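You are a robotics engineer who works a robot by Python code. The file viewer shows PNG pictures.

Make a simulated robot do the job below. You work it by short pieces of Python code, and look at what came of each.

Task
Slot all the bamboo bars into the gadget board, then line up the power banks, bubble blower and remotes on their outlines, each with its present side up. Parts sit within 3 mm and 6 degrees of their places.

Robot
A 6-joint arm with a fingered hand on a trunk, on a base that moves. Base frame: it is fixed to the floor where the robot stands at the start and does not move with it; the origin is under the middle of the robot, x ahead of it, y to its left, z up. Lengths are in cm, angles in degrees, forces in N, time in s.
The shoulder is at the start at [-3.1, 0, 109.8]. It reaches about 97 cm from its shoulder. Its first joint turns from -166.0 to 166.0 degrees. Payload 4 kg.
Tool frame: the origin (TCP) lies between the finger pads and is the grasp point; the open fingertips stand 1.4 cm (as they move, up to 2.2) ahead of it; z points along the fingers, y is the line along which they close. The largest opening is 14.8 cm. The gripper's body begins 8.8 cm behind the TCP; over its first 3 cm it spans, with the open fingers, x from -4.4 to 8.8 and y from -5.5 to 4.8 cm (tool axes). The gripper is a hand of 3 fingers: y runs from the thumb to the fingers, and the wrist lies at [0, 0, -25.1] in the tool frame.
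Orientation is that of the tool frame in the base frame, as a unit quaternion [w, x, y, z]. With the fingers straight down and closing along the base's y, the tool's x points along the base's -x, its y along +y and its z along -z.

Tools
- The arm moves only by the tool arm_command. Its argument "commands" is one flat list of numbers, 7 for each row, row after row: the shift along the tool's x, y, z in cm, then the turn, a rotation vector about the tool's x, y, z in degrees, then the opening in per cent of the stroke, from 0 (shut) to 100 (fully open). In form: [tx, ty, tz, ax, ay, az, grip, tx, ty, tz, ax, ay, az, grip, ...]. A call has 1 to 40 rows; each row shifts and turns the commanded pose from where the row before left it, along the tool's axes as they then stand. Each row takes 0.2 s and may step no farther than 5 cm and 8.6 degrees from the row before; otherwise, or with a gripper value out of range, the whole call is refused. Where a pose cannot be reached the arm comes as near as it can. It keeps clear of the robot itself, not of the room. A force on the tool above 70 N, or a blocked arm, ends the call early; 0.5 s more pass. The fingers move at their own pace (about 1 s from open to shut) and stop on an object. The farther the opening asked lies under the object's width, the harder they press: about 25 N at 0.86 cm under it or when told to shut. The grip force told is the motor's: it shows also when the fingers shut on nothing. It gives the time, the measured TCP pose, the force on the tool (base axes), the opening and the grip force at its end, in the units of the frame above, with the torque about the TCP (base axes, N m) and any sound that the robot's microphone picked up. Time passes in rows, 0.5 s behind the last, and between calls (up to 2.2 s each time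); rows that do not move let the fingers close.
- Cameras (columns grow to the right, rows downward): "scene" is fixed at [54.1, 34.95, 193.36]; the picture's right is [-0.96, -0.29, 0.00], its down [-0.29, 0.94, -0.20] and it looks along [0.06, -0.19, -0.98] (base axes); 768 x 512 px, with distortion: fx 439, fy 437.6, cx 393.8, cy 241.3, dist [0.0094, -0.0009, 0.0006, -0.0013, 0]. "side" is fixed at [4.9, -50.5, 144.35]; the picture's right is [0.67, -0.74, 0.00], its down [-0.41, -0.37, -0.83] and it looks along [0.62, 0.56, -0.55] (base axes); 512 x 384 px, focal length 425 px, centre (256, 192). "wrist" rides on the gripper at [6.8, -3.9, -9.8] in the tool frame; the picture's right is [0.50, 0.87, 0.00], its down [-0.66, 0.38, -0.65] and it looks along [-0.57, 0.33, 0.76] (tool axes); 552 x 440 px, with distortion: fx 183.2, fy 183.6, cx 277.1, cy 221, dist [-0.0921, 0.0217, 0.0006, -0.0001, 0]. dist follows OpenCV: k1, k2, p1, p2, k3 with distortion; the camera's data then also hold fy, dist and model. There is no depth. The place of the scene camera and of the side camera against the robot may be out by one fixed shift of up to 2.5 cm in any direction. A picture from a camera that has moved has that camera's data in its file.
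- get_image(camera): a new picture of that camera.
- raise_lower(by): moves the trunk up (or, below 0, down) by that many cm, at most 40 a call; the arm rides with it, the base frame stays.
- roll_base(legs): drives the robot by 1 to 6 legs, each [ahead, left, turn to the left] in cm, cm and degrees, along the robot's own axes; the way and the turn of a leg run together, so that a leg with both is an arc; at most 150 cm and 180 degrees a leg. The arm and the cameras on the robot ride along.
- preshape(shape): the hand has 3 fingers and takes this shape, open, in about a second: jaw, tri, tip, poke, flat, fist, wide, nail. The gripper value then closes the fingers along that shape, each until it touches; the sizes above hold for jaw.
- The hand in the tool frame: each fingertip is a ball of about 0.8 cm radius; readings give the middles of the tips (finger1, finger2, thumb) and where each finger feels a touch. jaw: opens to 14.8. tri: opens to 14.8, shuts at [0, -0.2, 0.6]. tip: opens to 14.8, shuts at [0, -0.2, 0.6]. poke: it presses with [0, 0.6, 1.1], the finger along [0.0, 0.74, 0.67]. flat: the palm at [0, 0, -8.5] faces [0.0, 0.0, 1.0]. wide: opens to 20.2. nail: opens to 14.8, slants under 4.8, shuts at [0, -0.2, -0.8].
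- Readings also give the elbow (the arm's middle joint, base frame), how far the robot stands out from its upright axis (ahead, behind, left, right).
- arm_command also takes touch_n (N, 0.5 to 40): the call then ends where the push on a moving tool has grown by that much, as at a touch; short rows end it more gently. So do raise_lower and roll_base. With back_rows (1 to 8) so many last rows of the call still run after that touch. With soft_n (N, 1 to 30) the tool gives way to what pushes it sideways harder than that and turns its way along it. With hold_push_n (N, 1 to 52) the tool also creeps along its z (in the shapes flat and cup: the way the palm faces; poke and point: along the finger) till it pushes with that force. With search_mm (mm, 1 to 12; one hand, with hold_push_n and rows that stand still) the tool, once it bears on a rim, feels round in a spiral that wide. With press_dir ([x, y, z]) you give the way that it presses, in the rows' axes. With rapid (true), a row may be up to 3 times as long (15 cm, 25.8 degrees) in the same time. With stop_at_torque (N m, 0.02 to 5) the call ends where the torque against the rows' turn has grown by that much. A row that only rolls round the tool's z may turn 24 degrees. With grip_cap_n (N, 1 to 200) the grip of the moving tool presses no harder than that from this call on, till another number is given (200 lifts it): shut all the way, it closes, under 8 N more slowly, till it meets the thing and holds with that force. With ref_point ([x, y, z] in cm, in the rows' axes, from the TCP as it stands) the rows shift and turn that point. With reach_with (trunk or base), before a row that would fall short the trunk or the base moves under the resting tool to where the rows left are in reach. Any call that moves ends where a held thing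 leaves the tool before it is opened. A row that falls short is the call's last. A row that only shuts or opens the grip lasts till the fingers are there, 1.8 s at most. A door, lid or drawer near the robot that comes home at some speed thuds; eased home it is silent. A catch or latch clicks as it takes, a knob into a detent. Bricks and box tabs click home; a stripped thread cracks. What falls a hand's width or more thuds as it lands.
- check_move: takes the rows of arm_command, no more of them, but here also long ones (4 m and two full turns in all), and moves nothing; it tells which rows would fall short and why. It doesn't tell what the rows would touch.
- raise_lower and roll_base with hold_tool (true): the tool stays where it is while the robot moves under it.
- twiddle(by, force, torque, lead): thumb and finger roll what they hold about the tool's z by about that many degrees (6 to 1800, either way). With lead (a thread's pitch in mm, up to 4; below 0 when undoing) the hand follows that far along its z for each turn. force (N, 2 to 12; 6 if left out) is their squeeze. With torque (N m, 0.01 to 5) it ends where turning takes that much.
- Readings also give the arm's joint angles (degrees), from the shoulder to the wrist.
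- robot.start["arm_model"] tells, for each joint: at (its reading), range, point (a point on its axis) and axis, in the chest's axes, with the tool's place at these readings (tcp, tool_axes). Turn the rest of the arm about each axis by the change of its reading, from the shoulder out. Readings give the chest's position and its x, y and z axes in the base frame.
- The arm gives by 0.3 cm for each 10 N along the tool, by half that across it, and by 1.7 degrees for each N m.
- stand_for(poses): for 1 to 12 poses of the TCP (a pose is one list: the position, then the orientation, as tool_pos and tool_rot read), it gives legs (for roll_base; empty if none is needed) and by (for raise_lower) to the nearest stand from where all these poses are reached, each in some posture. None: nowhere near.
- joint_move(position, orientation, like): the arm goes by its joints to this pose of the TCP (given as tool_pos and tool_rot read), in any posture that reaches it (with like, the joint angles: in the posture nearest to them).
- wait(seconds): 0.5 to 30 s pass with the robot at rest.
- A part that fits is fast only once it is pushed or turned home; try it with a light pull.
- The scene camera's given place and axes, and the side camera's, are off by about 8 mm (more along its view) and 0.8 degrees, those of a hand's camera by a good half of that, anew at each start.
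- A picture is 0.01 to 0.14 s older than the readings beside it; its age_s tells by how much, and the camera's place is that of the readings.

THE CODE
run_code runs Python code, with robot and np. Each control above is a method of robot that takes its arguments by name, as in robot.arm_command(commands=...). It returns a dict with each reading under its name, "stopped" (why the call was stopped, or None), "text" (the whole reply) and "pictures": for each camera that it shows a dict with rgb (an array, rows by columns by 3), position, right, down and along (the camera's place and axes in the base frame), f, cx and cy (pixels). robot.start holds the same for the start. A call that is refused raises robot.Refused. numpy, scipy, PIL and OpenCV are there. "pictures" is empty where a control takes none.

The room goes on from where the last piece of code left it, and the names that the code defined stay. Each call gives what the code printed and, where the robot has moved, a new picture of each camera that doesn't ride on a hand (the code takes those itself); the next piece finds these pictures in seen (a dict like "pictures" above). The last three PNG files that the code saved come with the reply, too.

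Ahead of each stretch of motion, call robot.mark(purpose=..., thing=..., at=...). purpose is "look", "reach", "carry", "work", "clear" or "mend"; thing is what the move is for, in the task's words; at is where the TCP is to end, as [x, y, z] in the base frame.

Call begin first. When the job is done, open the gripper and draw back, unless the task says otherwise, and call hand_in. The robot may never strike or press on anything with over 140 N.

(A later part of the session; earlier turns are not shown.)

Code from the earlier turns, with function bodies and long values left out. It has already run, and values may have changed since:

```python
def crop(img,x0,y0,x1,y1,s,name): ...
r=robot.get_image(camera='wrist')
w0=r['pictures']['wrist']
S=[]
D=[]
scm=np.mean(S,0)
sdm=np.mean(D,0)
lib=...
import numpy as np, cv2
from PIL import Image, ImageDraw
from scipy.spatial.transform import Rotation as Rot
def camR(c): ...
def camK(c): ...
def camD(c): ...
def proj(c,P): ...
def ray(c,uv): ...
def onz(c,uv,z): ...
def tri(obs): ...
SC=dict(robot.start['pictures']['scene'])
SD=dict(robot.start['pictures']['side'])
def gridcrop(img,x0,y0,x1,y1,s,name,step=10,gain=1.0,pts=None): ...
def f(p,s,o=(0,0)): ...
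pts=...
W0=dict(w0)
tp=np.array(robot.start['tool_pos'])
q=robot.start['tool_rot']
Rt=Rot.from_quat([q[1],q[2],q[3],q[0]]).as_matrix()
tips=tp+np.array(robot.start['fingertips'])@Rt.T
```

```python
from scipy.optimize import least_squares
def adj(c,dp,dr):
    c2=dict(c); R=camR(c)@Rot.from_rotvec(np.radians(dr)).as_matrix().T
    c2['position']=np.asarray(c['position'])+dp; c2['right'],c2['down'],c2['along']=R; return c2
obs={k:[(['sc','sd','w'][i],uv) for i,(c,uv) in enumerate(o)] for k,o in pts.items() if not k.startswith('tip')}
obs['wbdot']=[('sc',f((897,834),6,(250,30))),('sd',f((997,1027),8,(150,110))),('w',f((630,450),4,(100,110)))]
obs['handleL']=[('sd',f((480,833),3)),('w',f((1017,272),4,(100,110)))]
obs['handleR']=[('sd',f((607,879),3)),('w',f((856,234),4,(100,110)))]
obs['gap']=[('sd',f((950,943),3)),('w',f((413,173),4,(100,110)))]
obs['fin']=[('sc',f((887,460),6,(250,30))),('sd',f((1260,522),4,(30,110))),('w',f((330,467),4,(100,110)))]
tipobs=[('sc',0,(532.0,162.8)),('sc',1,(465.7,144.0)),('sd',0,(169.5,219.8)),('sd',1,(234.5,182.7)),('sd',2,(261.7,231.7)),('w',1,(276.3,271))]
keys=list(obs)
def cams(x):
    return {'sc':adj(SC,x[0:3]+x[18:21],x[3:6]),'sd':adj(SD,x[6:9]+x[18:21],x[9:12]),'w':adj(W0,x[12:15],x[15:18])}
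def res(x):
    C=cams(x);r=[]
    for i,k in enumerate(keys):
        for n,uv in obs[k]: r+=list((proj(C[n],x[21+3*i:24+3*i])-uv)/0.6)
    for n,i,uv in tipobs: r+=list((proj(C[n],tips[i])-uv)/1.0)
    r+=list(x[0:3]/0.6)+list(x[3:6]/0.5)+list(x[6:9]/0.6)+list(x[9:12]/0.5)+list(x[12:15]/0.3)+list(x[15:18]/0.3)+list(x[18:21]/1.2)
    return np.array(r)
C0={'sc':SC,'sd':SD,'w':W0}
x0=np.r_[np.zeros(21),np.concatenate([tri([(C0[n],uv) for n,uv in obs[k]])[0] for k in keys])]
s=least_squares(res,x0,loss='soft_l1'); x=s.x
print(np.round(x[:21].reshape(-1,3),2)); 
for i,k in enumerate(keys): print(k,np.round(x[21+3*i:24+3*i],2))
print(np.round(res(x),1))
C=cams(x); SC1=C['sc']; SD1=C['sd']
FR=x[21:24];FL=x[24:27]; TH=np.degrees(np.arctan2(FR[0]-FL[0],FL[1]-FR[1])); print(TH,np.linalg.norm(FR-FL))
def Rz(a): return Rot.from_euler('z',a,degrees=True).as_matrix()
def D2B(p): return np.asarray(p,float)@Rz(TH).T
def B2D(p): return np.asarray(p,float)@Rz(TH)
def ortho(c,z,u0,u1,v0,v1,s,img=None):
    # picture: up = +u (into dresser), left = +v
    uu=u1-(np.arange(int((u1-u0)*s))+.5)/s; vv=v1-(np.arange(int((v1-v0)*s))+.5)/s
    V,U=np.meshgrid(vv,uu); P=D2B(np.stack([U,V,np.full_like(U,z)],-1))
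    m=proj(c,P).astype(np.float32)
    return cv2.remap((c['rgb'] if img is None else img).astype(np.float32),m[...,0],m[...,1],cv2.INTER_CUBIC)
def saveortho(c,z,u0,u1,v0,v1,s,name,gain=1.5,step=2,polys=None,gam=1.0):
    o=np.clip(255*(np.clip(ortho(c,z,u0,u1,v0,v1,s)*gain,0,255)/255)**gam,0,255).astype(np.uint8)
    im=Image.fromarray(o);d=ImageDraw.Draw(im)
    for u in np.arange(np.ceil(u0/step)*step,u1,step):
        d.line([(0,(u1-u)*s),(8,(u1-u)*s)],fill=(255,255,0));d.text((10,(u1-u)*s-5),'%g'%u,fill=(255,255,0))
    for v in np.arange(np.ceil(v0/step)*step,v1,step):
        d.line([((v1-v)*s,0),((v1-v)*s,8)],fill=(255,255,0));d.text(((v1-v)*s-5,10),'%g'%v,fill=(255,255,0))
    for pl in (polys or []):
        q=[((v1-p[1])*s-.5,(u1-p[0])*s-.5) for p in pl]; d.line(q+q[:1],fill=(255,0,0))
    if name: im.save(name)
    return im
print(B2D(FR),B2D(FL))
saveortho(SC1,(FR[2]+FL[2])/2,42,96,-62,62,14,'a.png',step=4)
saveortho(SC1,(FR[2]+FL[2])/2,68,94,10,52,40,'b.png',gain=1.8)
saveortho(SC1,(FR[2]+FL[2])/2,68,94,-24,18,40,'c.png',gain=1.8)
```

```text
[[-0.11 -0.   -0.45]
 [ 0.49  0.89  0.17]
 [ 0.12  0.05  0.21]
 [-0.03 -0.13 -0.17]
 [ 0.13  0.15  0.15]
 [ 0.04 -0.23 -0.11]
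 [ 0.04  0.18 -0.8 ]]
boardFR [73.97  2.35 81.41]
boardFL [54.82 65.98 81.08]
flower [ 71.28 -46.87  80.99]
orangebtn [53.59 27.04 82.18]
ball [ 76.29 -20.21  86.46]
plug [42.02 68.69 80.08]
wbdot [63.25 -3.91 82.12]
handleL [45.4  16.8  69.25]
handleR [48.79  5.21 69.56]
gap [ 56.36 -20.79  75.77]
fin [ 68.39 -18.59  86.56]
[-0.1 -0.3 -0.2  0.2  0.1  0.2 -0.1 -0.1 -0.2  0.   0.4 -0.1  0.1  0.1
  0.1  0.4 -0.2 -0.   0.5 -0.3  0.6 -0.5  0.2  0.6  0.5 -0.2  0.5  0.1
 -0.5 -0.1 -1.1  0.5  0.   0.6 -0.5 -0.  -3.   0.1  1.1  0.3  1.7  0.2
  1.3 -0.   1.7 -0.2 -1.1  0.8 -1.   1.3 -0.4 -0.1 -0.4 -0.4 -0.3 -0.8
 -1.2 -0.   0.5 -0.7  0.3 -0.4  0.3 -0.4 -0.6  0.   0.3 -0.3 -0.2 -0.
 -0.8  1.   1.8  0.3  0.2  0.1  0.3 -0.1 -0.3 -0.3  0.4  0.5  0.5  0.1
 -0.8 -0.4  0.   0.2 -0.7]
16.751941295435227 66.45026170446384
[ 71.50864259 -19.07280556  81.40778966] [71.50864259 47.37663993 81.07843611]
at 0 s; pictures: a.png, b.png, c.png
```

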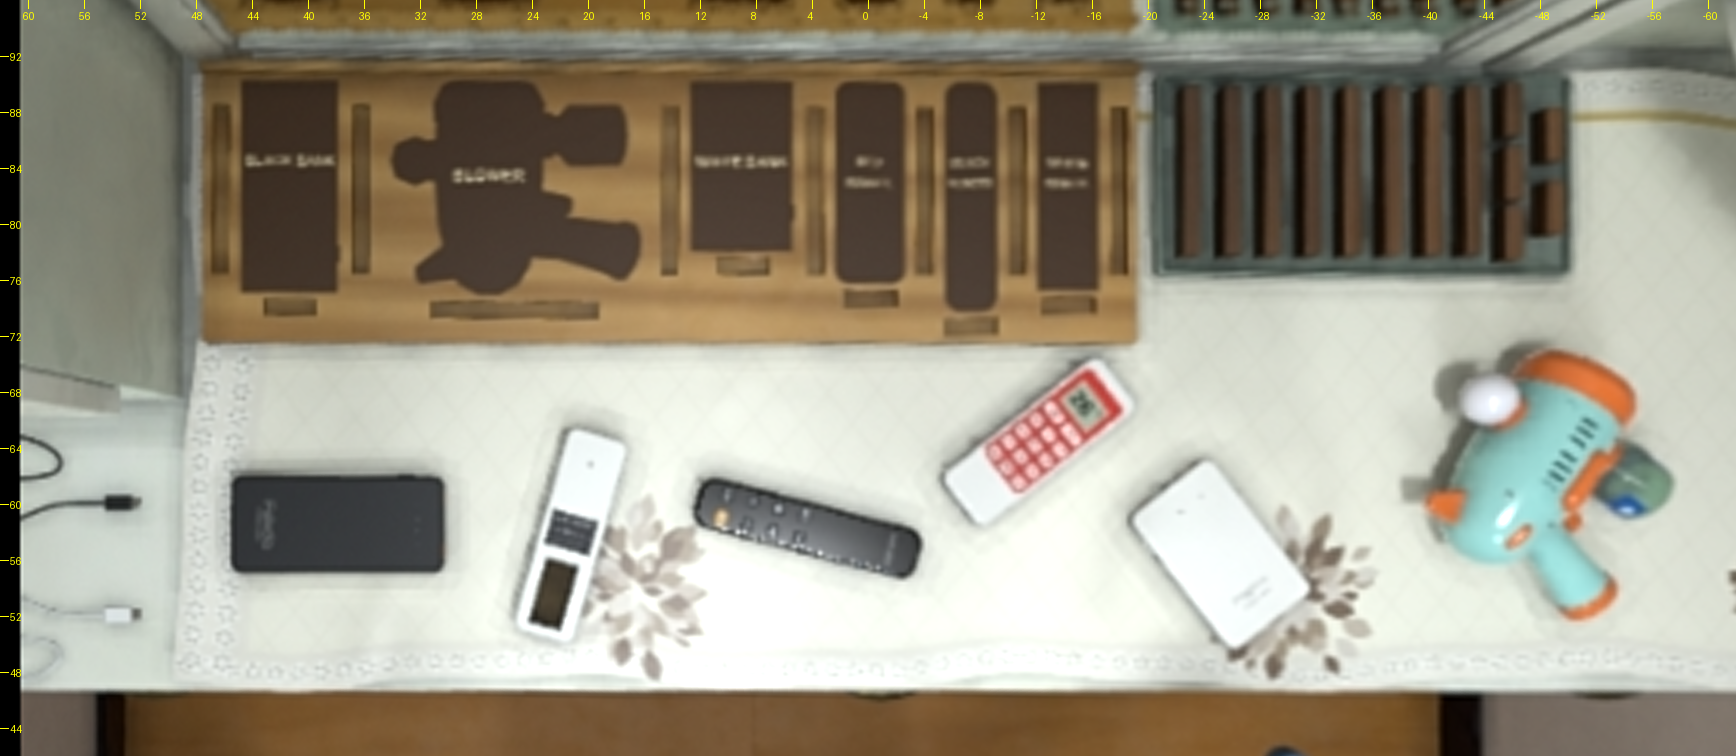

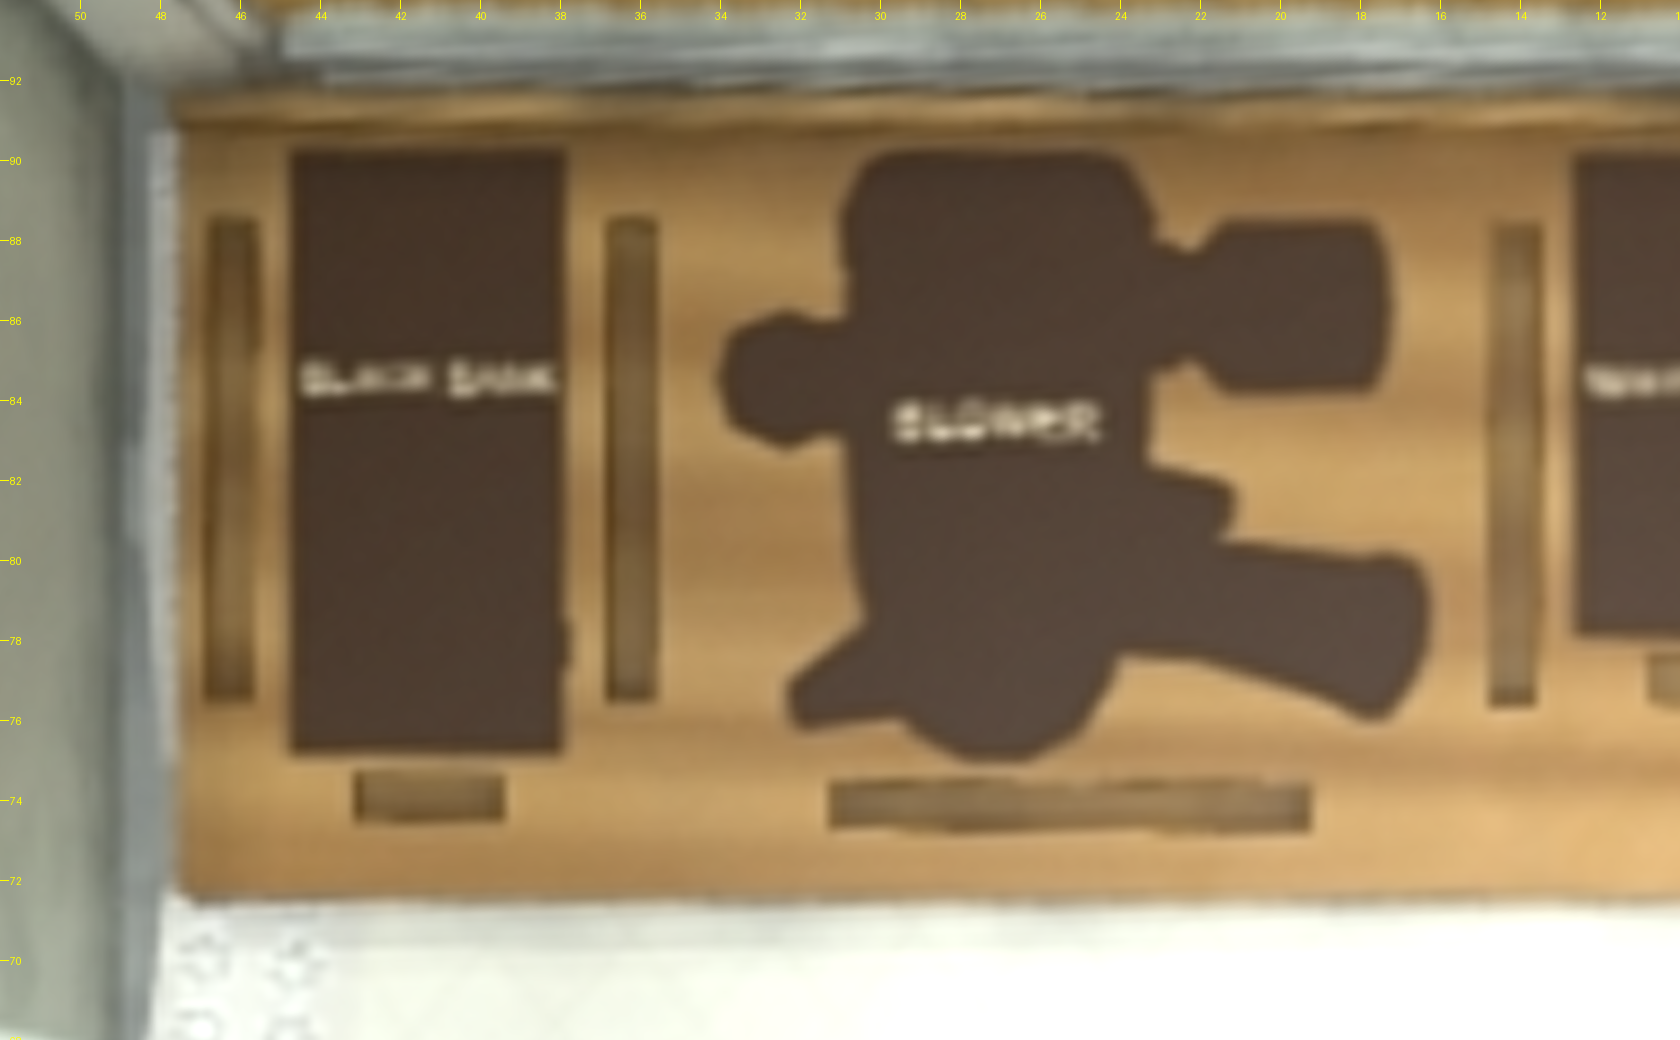

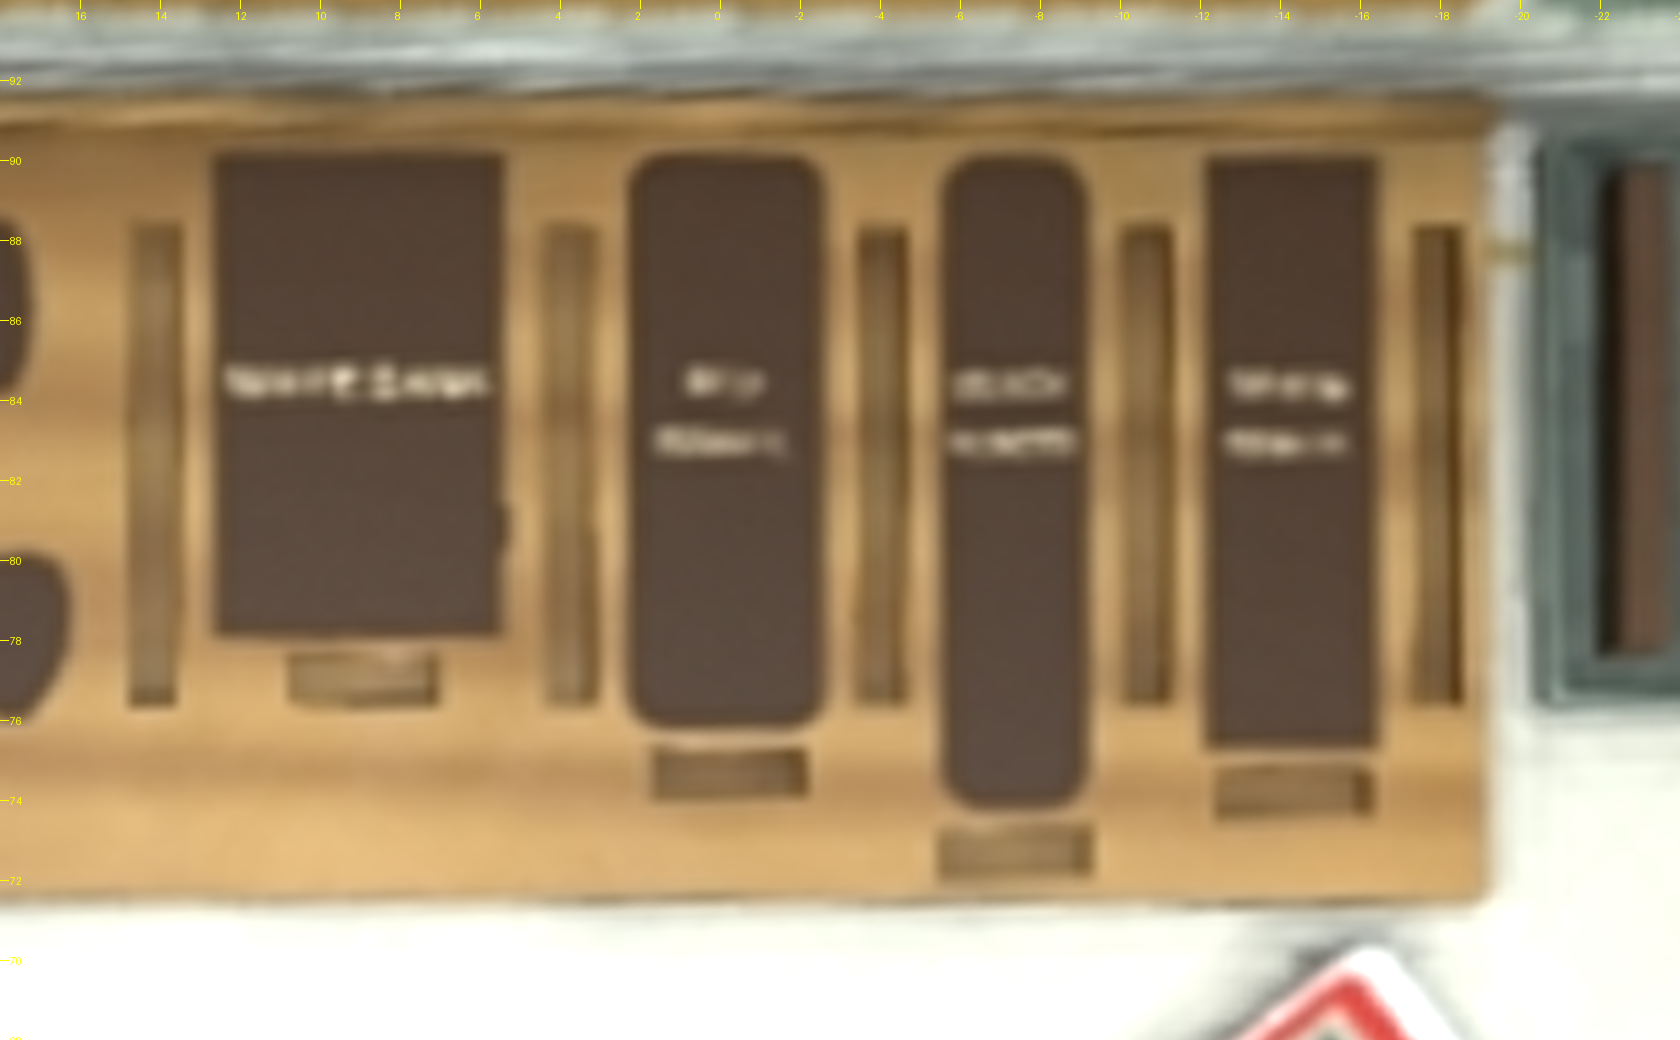

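```python
def Rtool(yaw=0,lean_v=0,lean_u=0):
    # in dresser axes: z down, x=-u, y=+v at yaw 0; lean_v>0: fingers point toward +v; lean_u>0: fingers point toward +u
    R=Rz(yaw)@np.diag([-1.,1,-1])
    R=Rot.from_euler('x',lean_v,degrees=True).as_matrix()@Rot.from_euler('y',-lean_u,degrees=True).as_matrix()@R
    return Rz(TH)@R
def quat(R):
    q=Rot.from_matrix(R).as_quat(); return [float(q[3]),float(q[0]),float(q[1]),float(q[2])]
def pose(u,v,z,**k): return [float(a) for a in D2B([u,v,z])]+quat(Rtool(**k))
sets={'all':[pose(82.5,46.2,83,lean_v=17),pose(83.5,-42.4,83),pose(87.5,-45.3,83),pose(86,-48.2,83),pose(74,41,83,yaw=90),pose(82.5,36.2,83)],
'left':[pose(82.5,46.2,83,lean_v=17),pose(83.5,-22.6,83),pose(82.5,36.2,83)],
'right':[pose(87.5,-45.3,83),pose(86,-48.2,83),pose(77,9,83,yaw=90)],
'mid':[pose(82.5,36.2,83),pose(83.5,-36,83)],}
for k,p in sets.items():
    try:
        r=robot.stand_for(poses=p); print(k,r['text'])
    except Exception as e: print(k,e)
for n,uv,z in [('foot',(511,303),3),('foot2',(520,260),3),('knee',(525,290),40),('knee2',(537,232),40),('belly',(601,252),80),('belly',(601,252),90),('shelf',(553,392),0)]:
    print(n,np.round(onz(SC1,uv,z),1),np.round(B2D(onz(SC1,uv,z)),1))
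gridcrop(sdm,285,160,430,240,10,'a.png',gain=2.0)
gridcrop(scm,275,62,350,182,11,'b.png',gain=2.5)
gridcrop(W0['rgb'],160,240,280,300,12,'c.png',gain=2.0)
```

```text
all legs: [[37.5, 7.5, 0.0]]
by: 0.0
left legs: [[30.0, 15.0, 0.0]]
by: 0.0
right legs: [[37.5, 0.0, 0.0]]
by: 0.0
mid legs: [[37.5, 7.5, 0.0]]
by: 0.0
foot [ 6.3 11.4  3. ] [9.4 9.1 3. ]
foot2 [ 7.2 -7.8  3. ] [ 4.6 -9.6  3. ]
knee [12.1 10.3 40. ] [14.6  6.3 40. ]
knee2 [ 13. -11.  40.] [  9.3 -14.3  40. ]
belly [ 6.6  1.3 80. ] [ 6.7 -0.6 80. ]
belly [10.8  4.3 90. ] [11.6  1.  90. ]
shelf [-20.5  41.8   0. ] [-7.6 45.9  0. ]
at 0 s; pictures: scene, side, a.png, b.png, c.png
```

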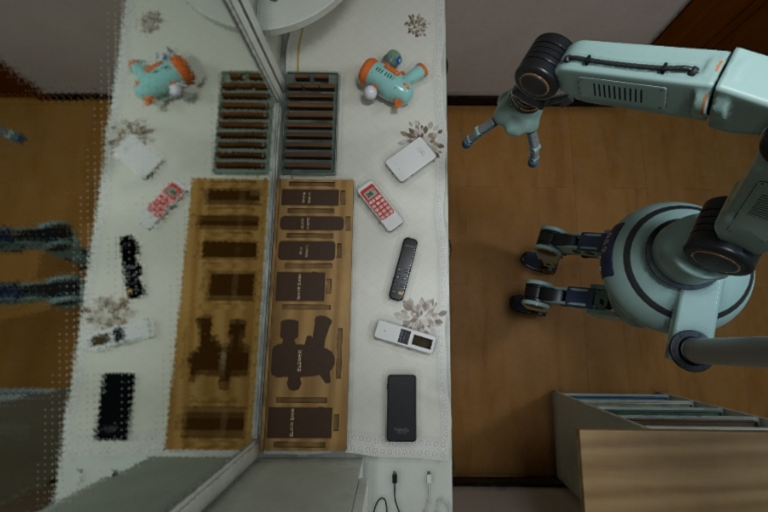

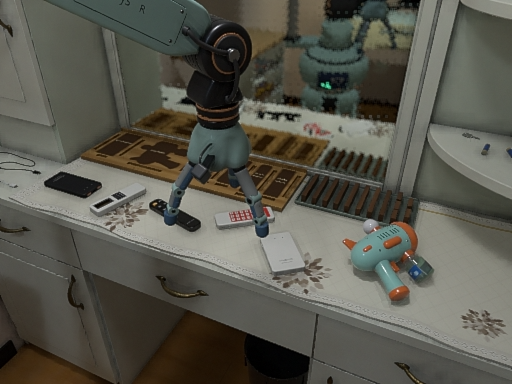

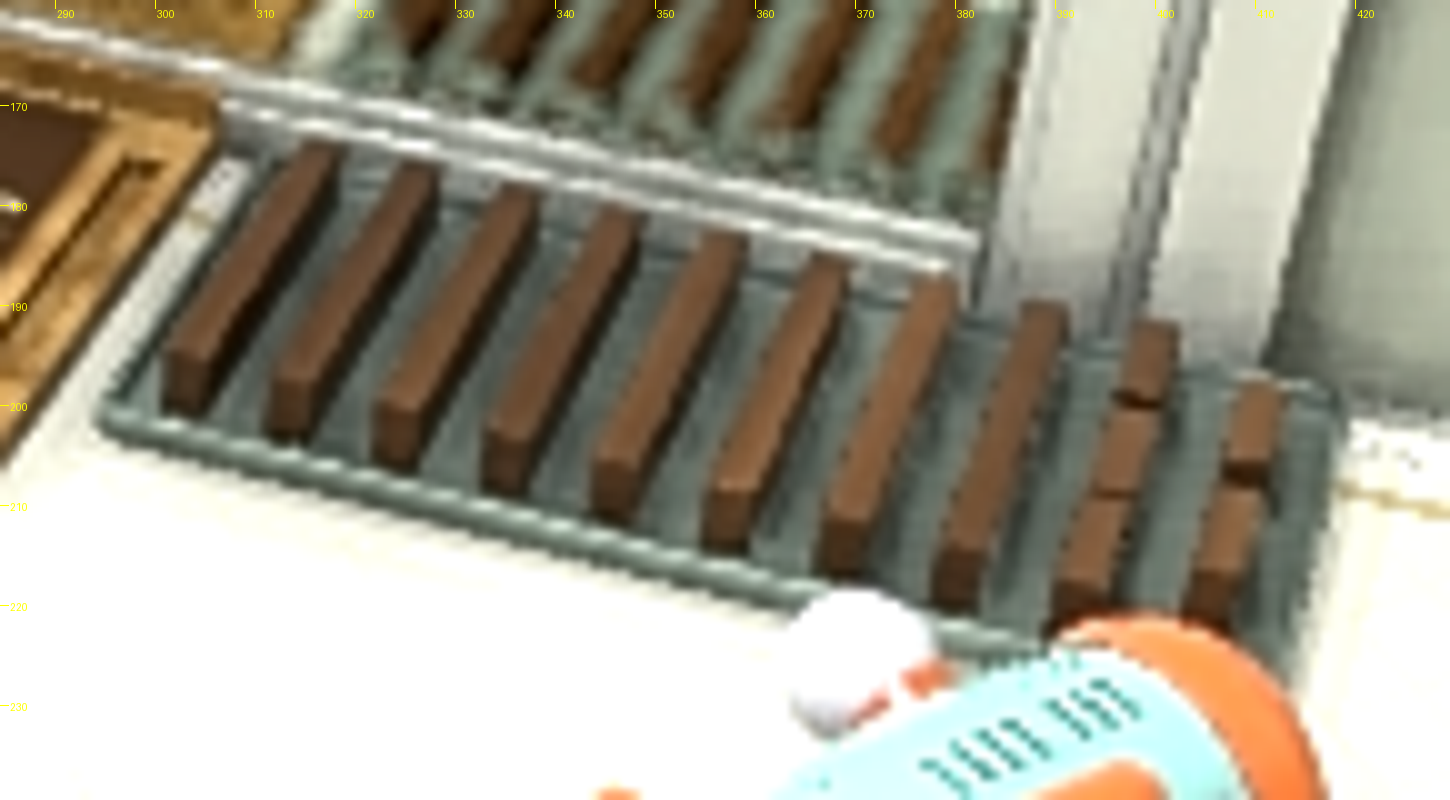

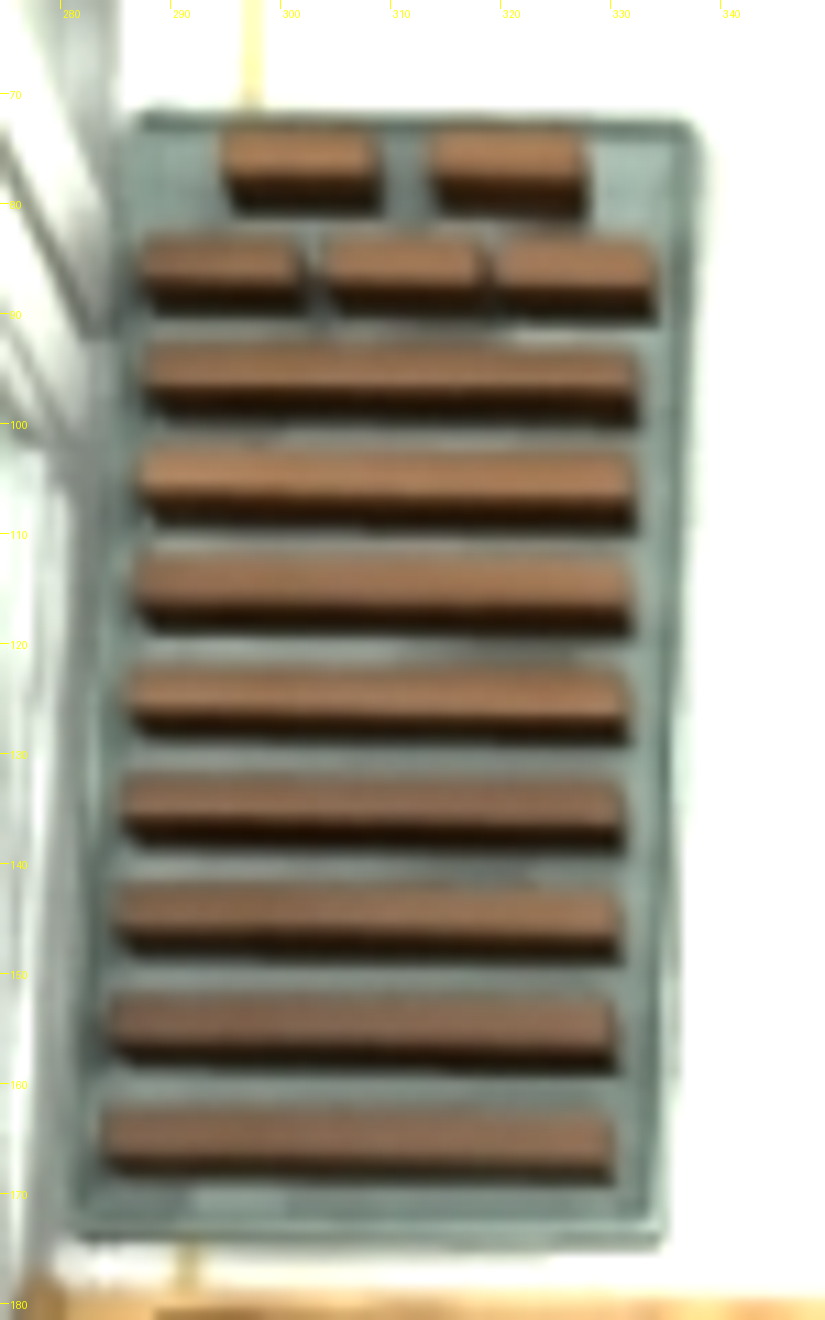

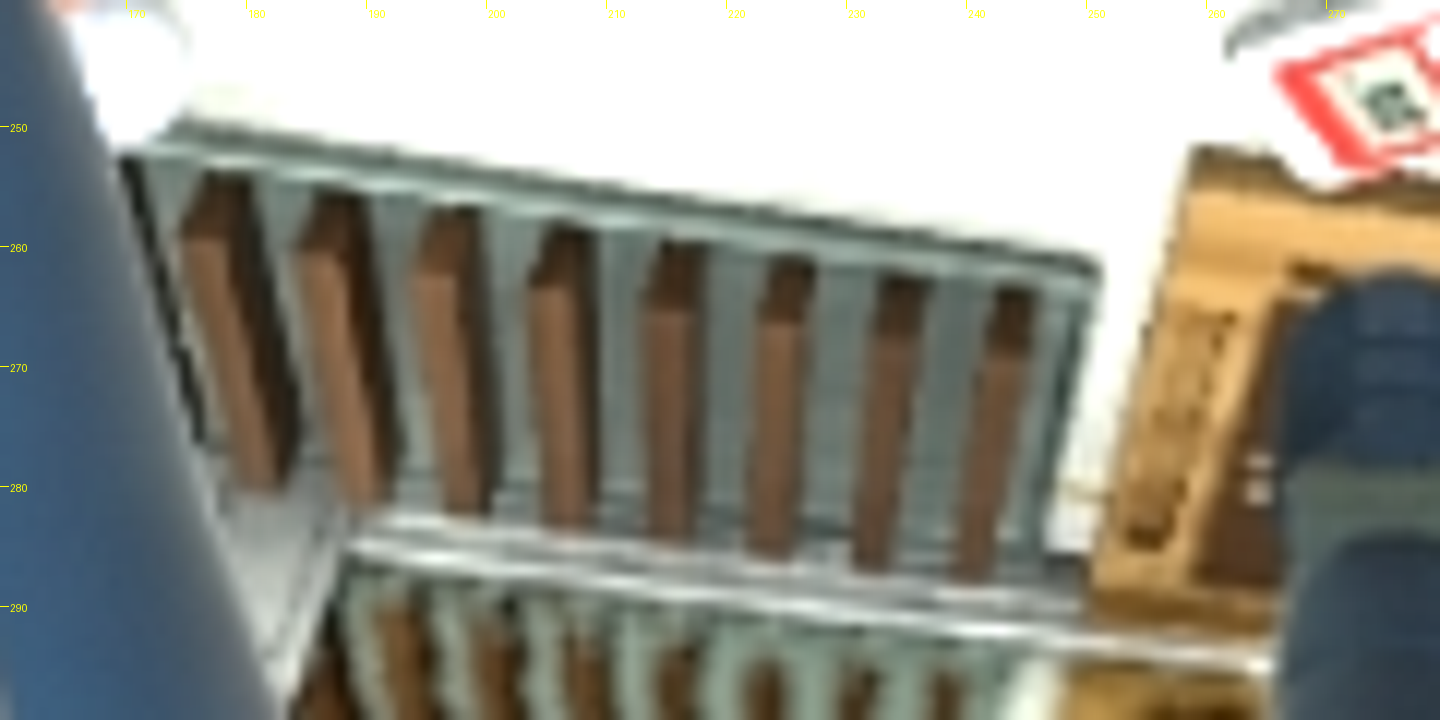

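```python
AM=robot.start['arm_model']
def RfromQ(q): return Rot.from_quat([q[1],q[2],q[3],q[0]]).as_matrix()
def fk(qd,chest_p,chest_R,full=False):
    R=np.eye(3);t=np.zeros(3);P=[]
    for i in range(7):
        a=np.array(AM['axis'][i]);p=np.array(AM['point'][i])
        P.append(R@p+t)
        if np.linalg.norm(a)<.1: continue
        Ri=Rot.from_rotvec(a/np.linalg.norm(a)*np.radians(qd[i]-AM['at'][i])).as_matrix()
        t=t+R@(p-Ri@p);R=R@Ri
    pos=R@np.array(AM['tcp'])+t;Ro=R@np.array(AM['tool_axes']).T
    if full: return chest_p+chest_R@pos,chest_R@Ro,chest_p+np.array(P)@chest_R.T
    return chest_p+chest_R@pos,chest_R@Ro
cp=np.array(robot.start['chest position']);cR=np.array(robot.start['chest axes']).T
print(fk(robot.start['joint angles'],cp,cR,True))
def ik(p,R,cp,cR,q0=None):
    q0=np.array(AM['at'] if q0 is None else q0,float);idx=[0,1,3,4,5,6]
    lo=np.array([AM['range'][i][0] for i in idx]);hi=np.array([AM['range'][i][1] for i in idx])
    def r(x):
        q=np.zeros(7);q[idx]=x;a,b=fk(q,cp,cR)
        return np.r_[a-p,Rot.from_matrix(b@R.T).as_rotvec()*30]
    s=least_squares(r,np.clip(q0[idx],lo+.1,hi-.1),bounds=(lo,hi));q=np.zeros(7);q[idx]=s.x
    return q,np.linalg.norm(s.fun)
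for az in (-40,0,40):
  for d in (62,66,68,70,71,72,73):
    p=np.array([-3.1+d*np.cos(np.radians(az)),d*np.sin(np.radians(az)),83])
    R=np.diag([-1.,1,-1]);q,e=ik(p,R,cp,cR)
    row=list(Rt.T@(p-tp))+[0,0,0,100]
    r=robot.check_move(commands=[float(a) for a in row])
    print(az,d,np.round(q),round(e,2),r['text'][:260].replace('\n',' | '))
gridcrop(scm,490,170,768,400,5,'a.png',gain=2.0)
```

```text
(array([ 42.32297191, -10.13452563, 104.83242254]), array([[-9.99903584e-01,  1.42900439e-03, -1.80348316e-03],
       [ 1.42748731e-03,  9.99998966e-01,  1.73875634e-04],
       [ 1.80372956e-03,  1.86715415e-04, -9.99904583e-01]]), array([[-5.60717500e+00, -4.00000000e-02,  9.33087000e+01],
       [-3.02600000e+00, -4.00000000e-02,  1.09857700e+02],
       [ 3.51250605e-01, -4.53287984e-01,  1.20563311e+02],
       [ 1.17551163e+01, -2.28405650e+00,  1.44393729e+02],
       [ 2.28610081e+01, -5.03371304e+00,  1.41975021e+02],
       [ 4.23641620e+01, -1.01388788e+01,  1.29901516e+02],
       [ 4.23515063e+01, -1.01376609e+01,  1.22898140e+02]]))
-40 62 [  40.   49.    0.   74.    7.   50. -135.] 0.0 every row is in reach | fingertips at the last pose, as now bent (base frame): [[37.4, -35.9, 82.5], [51.6, -35.9, 82.5], [44.5, -48.2, 82.5]]
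-40 66 [  40.   56.    0.   61.    7.   57. -134.] 0.0 every row is in reach | fingertips at the last pose, as now bent (base frame): [[40.5, -38.4, 82.5], [54.7, -38.4, 82.5], [47.6, -50.7, 82.5]]
-40 68 [  40.   60.    0.   53.    7.   61. -133.] 0.0 every row is in reach | fingertips at the last pose, as now bent (base frame): [[42.0, -39.7, 82.5], [56.2, -39.7, 82.5], [49.1, -52.0, 82.5]]
-40 70 [  40.   64.    0.   42.    6.   67. -132.] 0.0 every row is in reach | fingertips at the last pose, as now bent (base frame): [[43.5, -41.0, 82.5], [57.7, -41.0, 82.5], [50.6, -53.3, 82.5]]
-40 71 [  40.   68.    0.   35.    6.   70. -132.] 0.0 every row is in reach | fingertips at the last pose, as now bent (base frame): [[44.3, -41.6, 82.5], [58.5, -41.6, 82.5], [51.4, -53.9, 82.5]]
-40 72 [  40.   73.    0.   25.    6.   76. -131.] 0.0 every row is in reach | fingertips at the last pose, as now bent (base frame): [[45.1, -42.3, 82.5], [59.3, -42.3, 82.5], [52.2, -54.6, 82.5]]
-40 73 [  40.   79.    0.   12.    6.   82. -131.] 0.41 would fall short: row 1 (row 1: the arm is stretched; short by 0.8 cm and 0.0 degrees; the last pose is in reach with the trunk moved by 5.0 cm; with reach_with the robot looks for a place from which the rows are in reach) | fingertips at the last pose, as now b
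0 62 [ -0.  47.   0.  74.  -0.  50. -90.] 0.0 every row is in reach | fingertips at the last pose, as now bent (base frame): [[51.8, 4.0, 82.5], [66.0, 4.0, 82.5], [58.9, -8.3, 82.5]]
0 66 [ -0.  54.   0.  61.  -0.  57. -90.] 0.0 every row is in reach | fingertips at the last pose, as now bent (base frame): [[55.8, 4.0, 82.5], [70.0, 4.0, 82.5], [62.9, -8.3, 82.5]]
0 68 [ -0.  57.   0.  52.  -0.  61. -90.] 0.0 every row is in reach | fingertips at the last pose, as now bent (base frame): [[57.8, 4.0, 82.5], [72.0, 4.0, 82.5], [64.9, -8.3, 82.5]]
0 70 [ -0.  62.   0.  42.  -0.  67. -90.] 0.0 every row is in reach | fingertips at the last pose, as now bent (base frame): [[59.8, 4.0, 82.5], [74.0, 4.0, 82.5], [66.9, -8.3, 82.5]]
0 71 [ -0.  66.   0.  35.  -0.  70. -90.] 0.0 every row is in reach | fingertips at the last pose, as now bent (base frame): [[60.8, 4.0, 82.5], [75.0, 4.0, 82.5], [67.9, -8.3, 82.5]]
0 72 [ -0.  71.   0.  25.  -0.  76. -90.] 0.0 every row is in reach | fingertips at the last pose, as now bent (base frame): [[61.8, 4.0, 82.5], [76.0, 4.0, 82.5], [68.9, -8.3, 82.5]]
0 73 [ -0.  77.   0.  12.  -0.  82. -90.] 0.42 would fall short: row 1 (row 1: the arm is stretched; short by 0.8 cm and 0.0 degrees; the last pose is in reach with the trunk moved by 5.0 cm; with reach_with the robot looks for a place from which the rows are in reach) | fingertips at the last pose, as now b
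40 62 [-40.  49.   0.  74.  -7.  50. -45.] 0.0 every row is in reach | fingertips at the last pose, as now bent (base frame): [[37.2, 43.8, 82.5], [51.4, 43.8, 82.5], [44.3, 31.5, 82.5]]
40 66 [-40.  56.   0.  61.  -7.  57. -46.] 0.0 every row is in reach | fingertips at the last pose, as now bent (base frame): [[40.3, 46.4, 82.5], [54.5, 46.4, 82.5], [47.4, 34.1, 82.5]]
40 68 [-40.  60.   0.  52.  -7.  61. -47.] 0.0 every row is in reach | fingertips at the last pose, as now bent (base frame): [[41.8, 47.7, 82.5], [56.0, 47.7, 82.5], [48.9, 35.4, 82.5]]
40 70 [-40.  65.   0.  42.  -6.  67. -48.] 0.0 every row is in reach | fingertips at the last pose, as now bent (base frame): [[43.3, 49.0, 82.5], [57.5, 49.0, 82.5], [50.5, 36.7, 82.5]]
40 71 [-40.  68.   0.  35.  -6.  71. -48.] 0.0 every row is in reach | fingertips at the last pose, as now bent (base frame): [[44.1, 49.6, 82.5], [58.3, 49.6, 82.5], [51.2, 37.3, 82.5]]
40 72 [-40.  73.   0.  24.  -6.  76. -49.] 0.0 every row is in reach | fingertips at the last pose, as now bent (base frame): [[44.9, 50.3, 82.5], [59.1, 50.3, 82.5], [52.0, 38.0, 82.5]]
40 73 [-40.  79.   0.  12.  -6.  82. -49.] 0.45 would fall short: row 1 (row 1: the arm is stretched; short by 0.5 cm and 0.0 degrees; the last pose is in reach with the trunk moved by 5.0 cm; with reach_with the robot looks for a place from which the rows are in reach) | fingertips at the last pose, as now b
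at 0 s; pictures: scene, side, a.png
```

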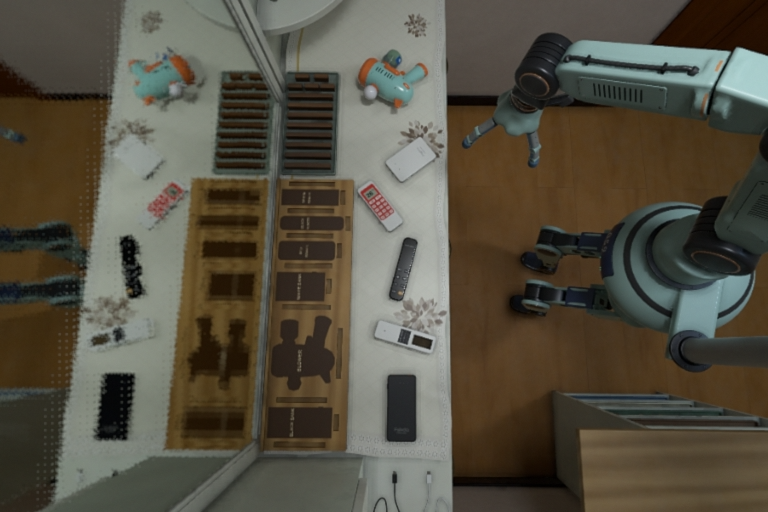

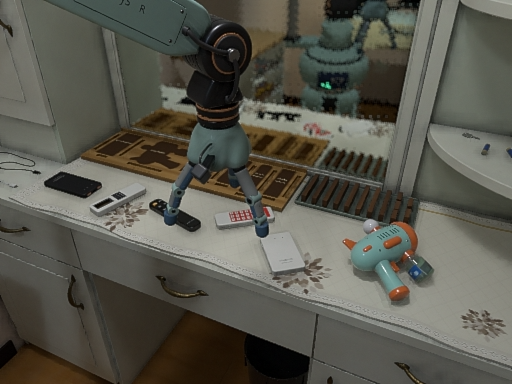

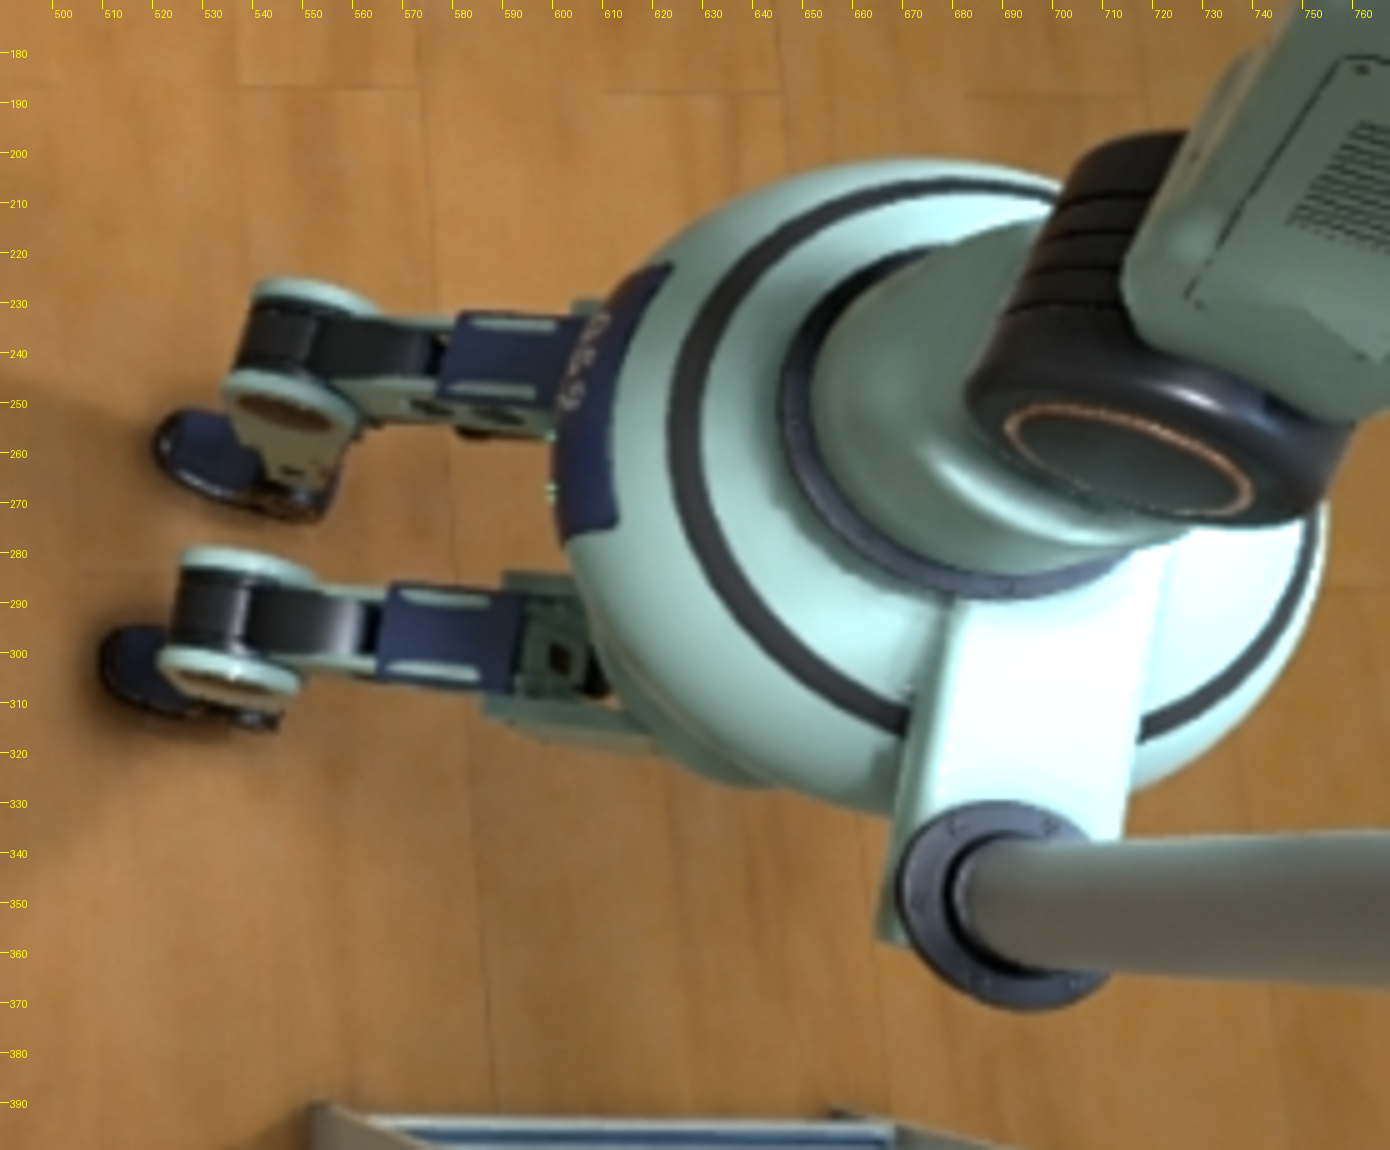

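```python
LOG=[]   # all pictures with readings
state=dict(robot.start)
def upd(r):
    global state
    if 'tool_pos' in r: state=r
    return r
def show(r=None):
    r=r or state
    print('t',r['time_s'],'stop',r['stopped'],'| D',np.round(B2D(r['tool_pos']),2),'F',np.round(B2D(r['contact_force']),1),'M',r['moment'],'gap',r['finger_gap'],'ff',r['finger_force'])
    print('   tips',r['fingertips'],'q',r['joint angles'])
def snap(tag,cams=('wrist','scene','side'),n=4):
    e={'tag':tag,'state':{k:v for k,v in state.items() if k!='pictures'}}
    for c in cams:
        ps=[robot.get_image(camera=c)['pictures'][c] for i in range(n)]
        p=dict(ps[-1]); p['rgb']=np.mean([a['rgb'] for a in ps],0).astype(np.float32); e[c]=p
    LOG.append(e); return e
LOG.append({'tag':'start','state':{k:v for k,v in robot.start.items() if k!='pictures'},'wrist':W0,'scene':SC,'side':SD})
robot.mark(purpose='reach',thing='bamboo bars',at=[77.9,-5.4,104.8])
r=upd(robot.roll_base(legs=[[35.6,4.5,0]])); print(r['text'])
e=snap('stand')
print(e['wrist']['position'],e['wrist']['right'],e['wrist']['along'])
Image.fromarray(np.clip(e['wrist']['rgb']*1.3,0,255).astype(np.uint8)).resize((552*3,440*3),Image.BICUBIC).save('a.png')
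```

```text
time_s: 2.6
tool_pos: [76.48, -5.2, 104.85]
tool_rot: [0.0, -0.005, 1.0, 0.0]
contact_force: [-0.1, 0.1, -0.3]
moment: [0.05, 0.02, 0.0]
finger_gap: 14.8
finger_force: 0.1
shape: jaw
fingertips: [[7.12, 4.15, 0.62], [-7.13, 4.11, 0.54], [-0.02, -8.23, 0.64]]
joint angles: [13.6, 8.9, 0.0, 103.4, 2.4, 59.2, -104.6]
elbow: [45.72, 2.39, 144.34]
trunk travel left (down, up): [-25.0, 6.7]
robot x, y, heading: [33.97, 4.34, 0.6]
stands out: [50.6, 29.3, 34.5, 26.0]
chest position: [27.91, 4.59, 110.24]
chest axes: [[0.988, 0.009, -0.1544], [-0.0092, 1.0, 0.0], [0.1544, 0.0015, 0.988]]
[ 69.53  -9.06 114.53] [-5.074e-01  8.617e-01 -5.000e-04] [ 0.5632  0.3313 -0.757 ]
at 3 s; pictures: scene, side, a.png
```

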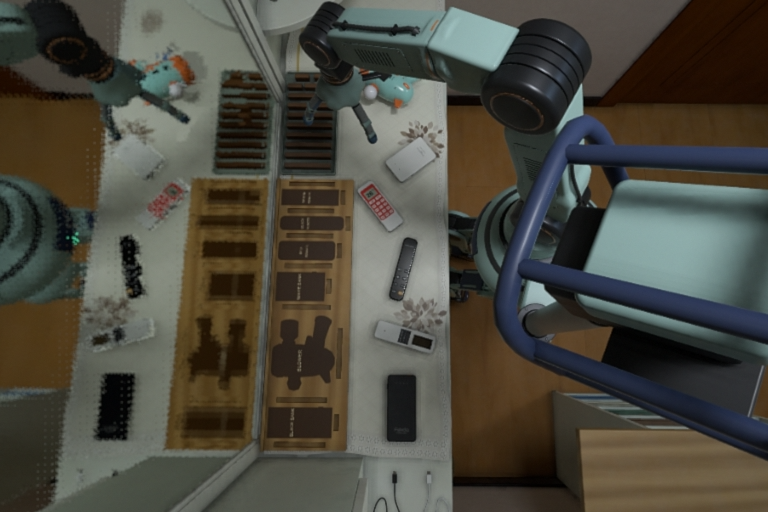

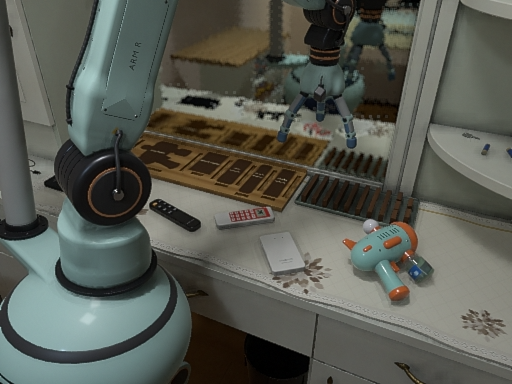

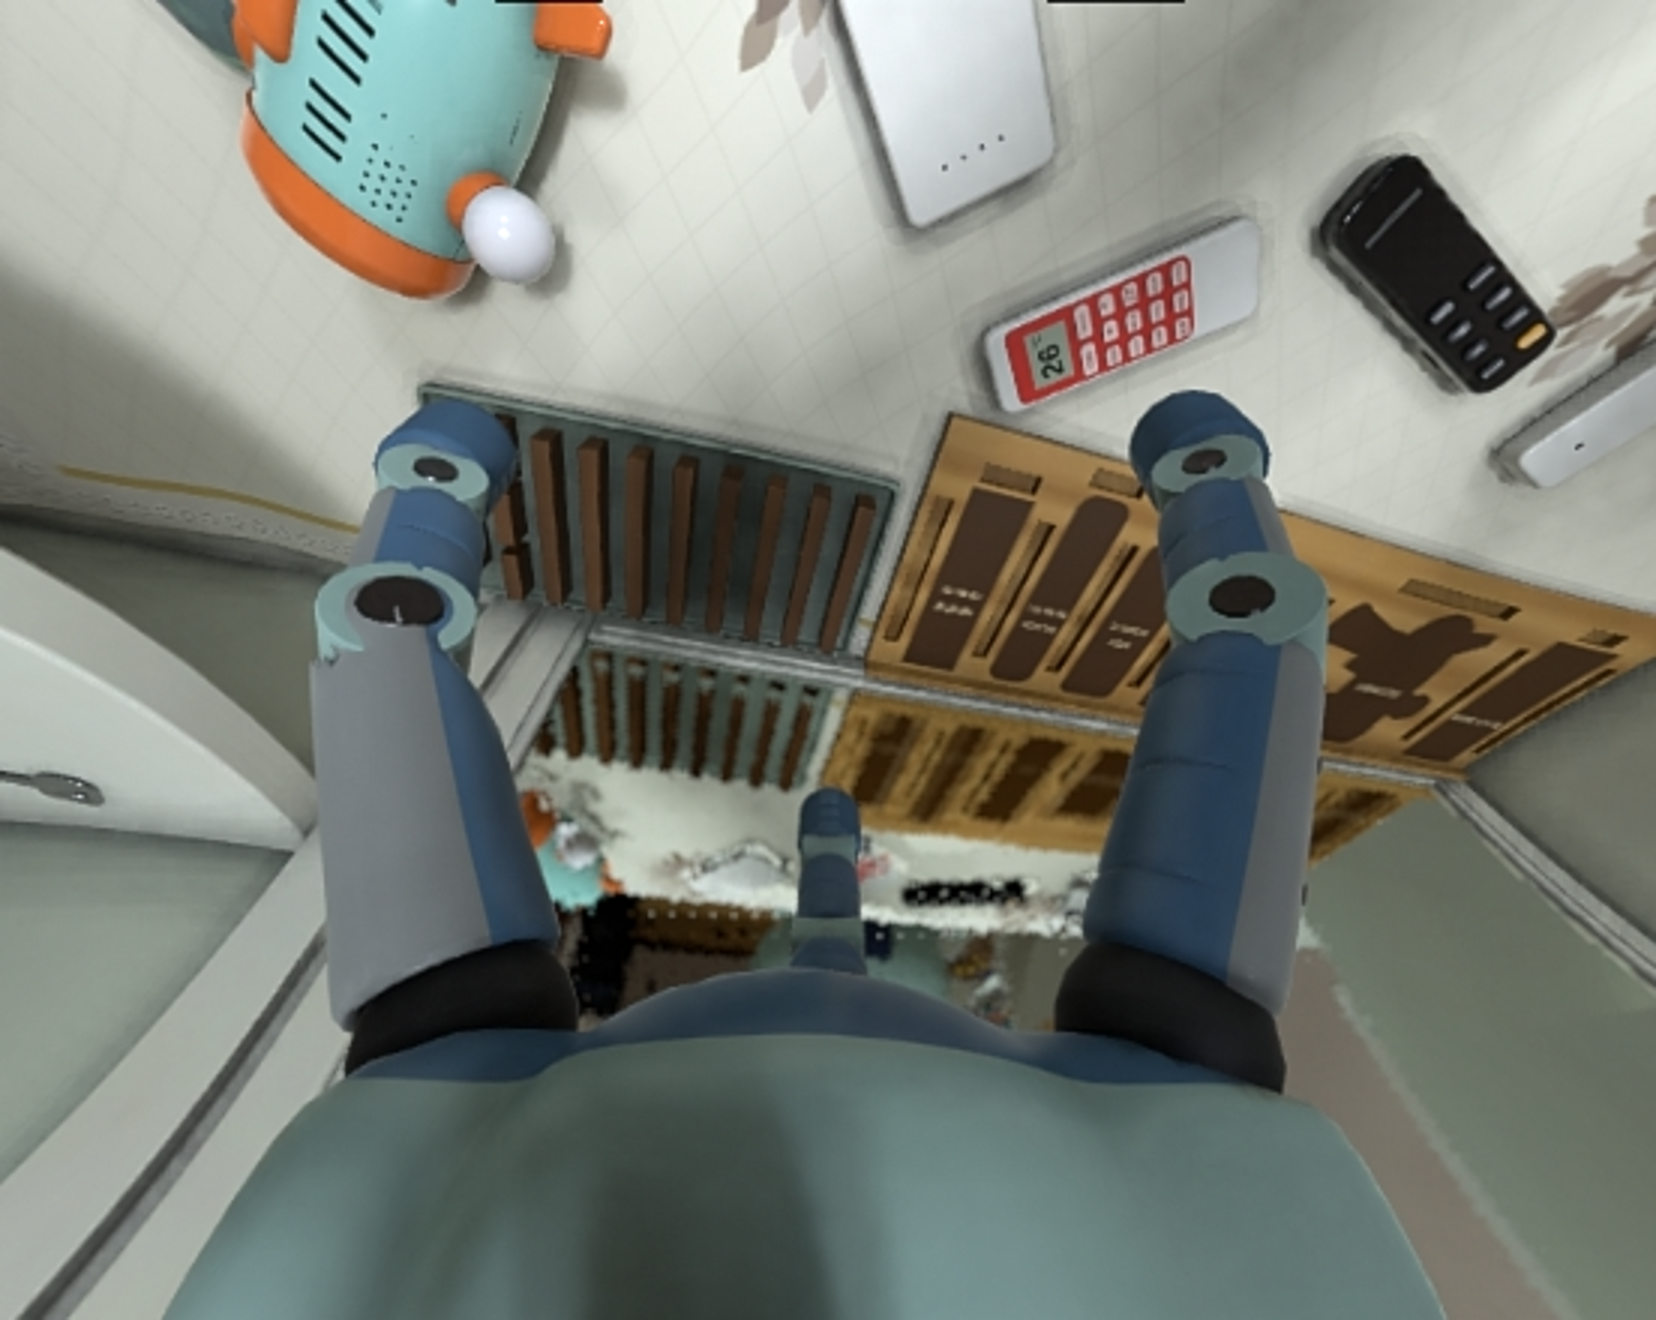

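```python
from scipy.ndimage import map_coordinates, gaussian_filter1d
def gray(c,ch=None):
    a=c['rgb'].astype(np.float32)
    return a@np.array([.5,.35,.15],np.float32) if ch is None else a@np.array(ch,np.float32)
Wm=lambda e: adj(e['wrist'],x[12:15],x[15:18])
e1=LOG[-1]
w1=Wm(e1)
saveortho(w1,82.4,74,94,-52,-16,45,'a.png',gain=2.2)
saveortho(SC1,82.4,74,94,-52,-16,45,'b.png',gain=2.2)
saveortho(SD1,82.4,74,94,-52,-16,45,'c.png',gain=2.2)
```

```text
at 3 s; pictures: a.png, b.png, c.png
```

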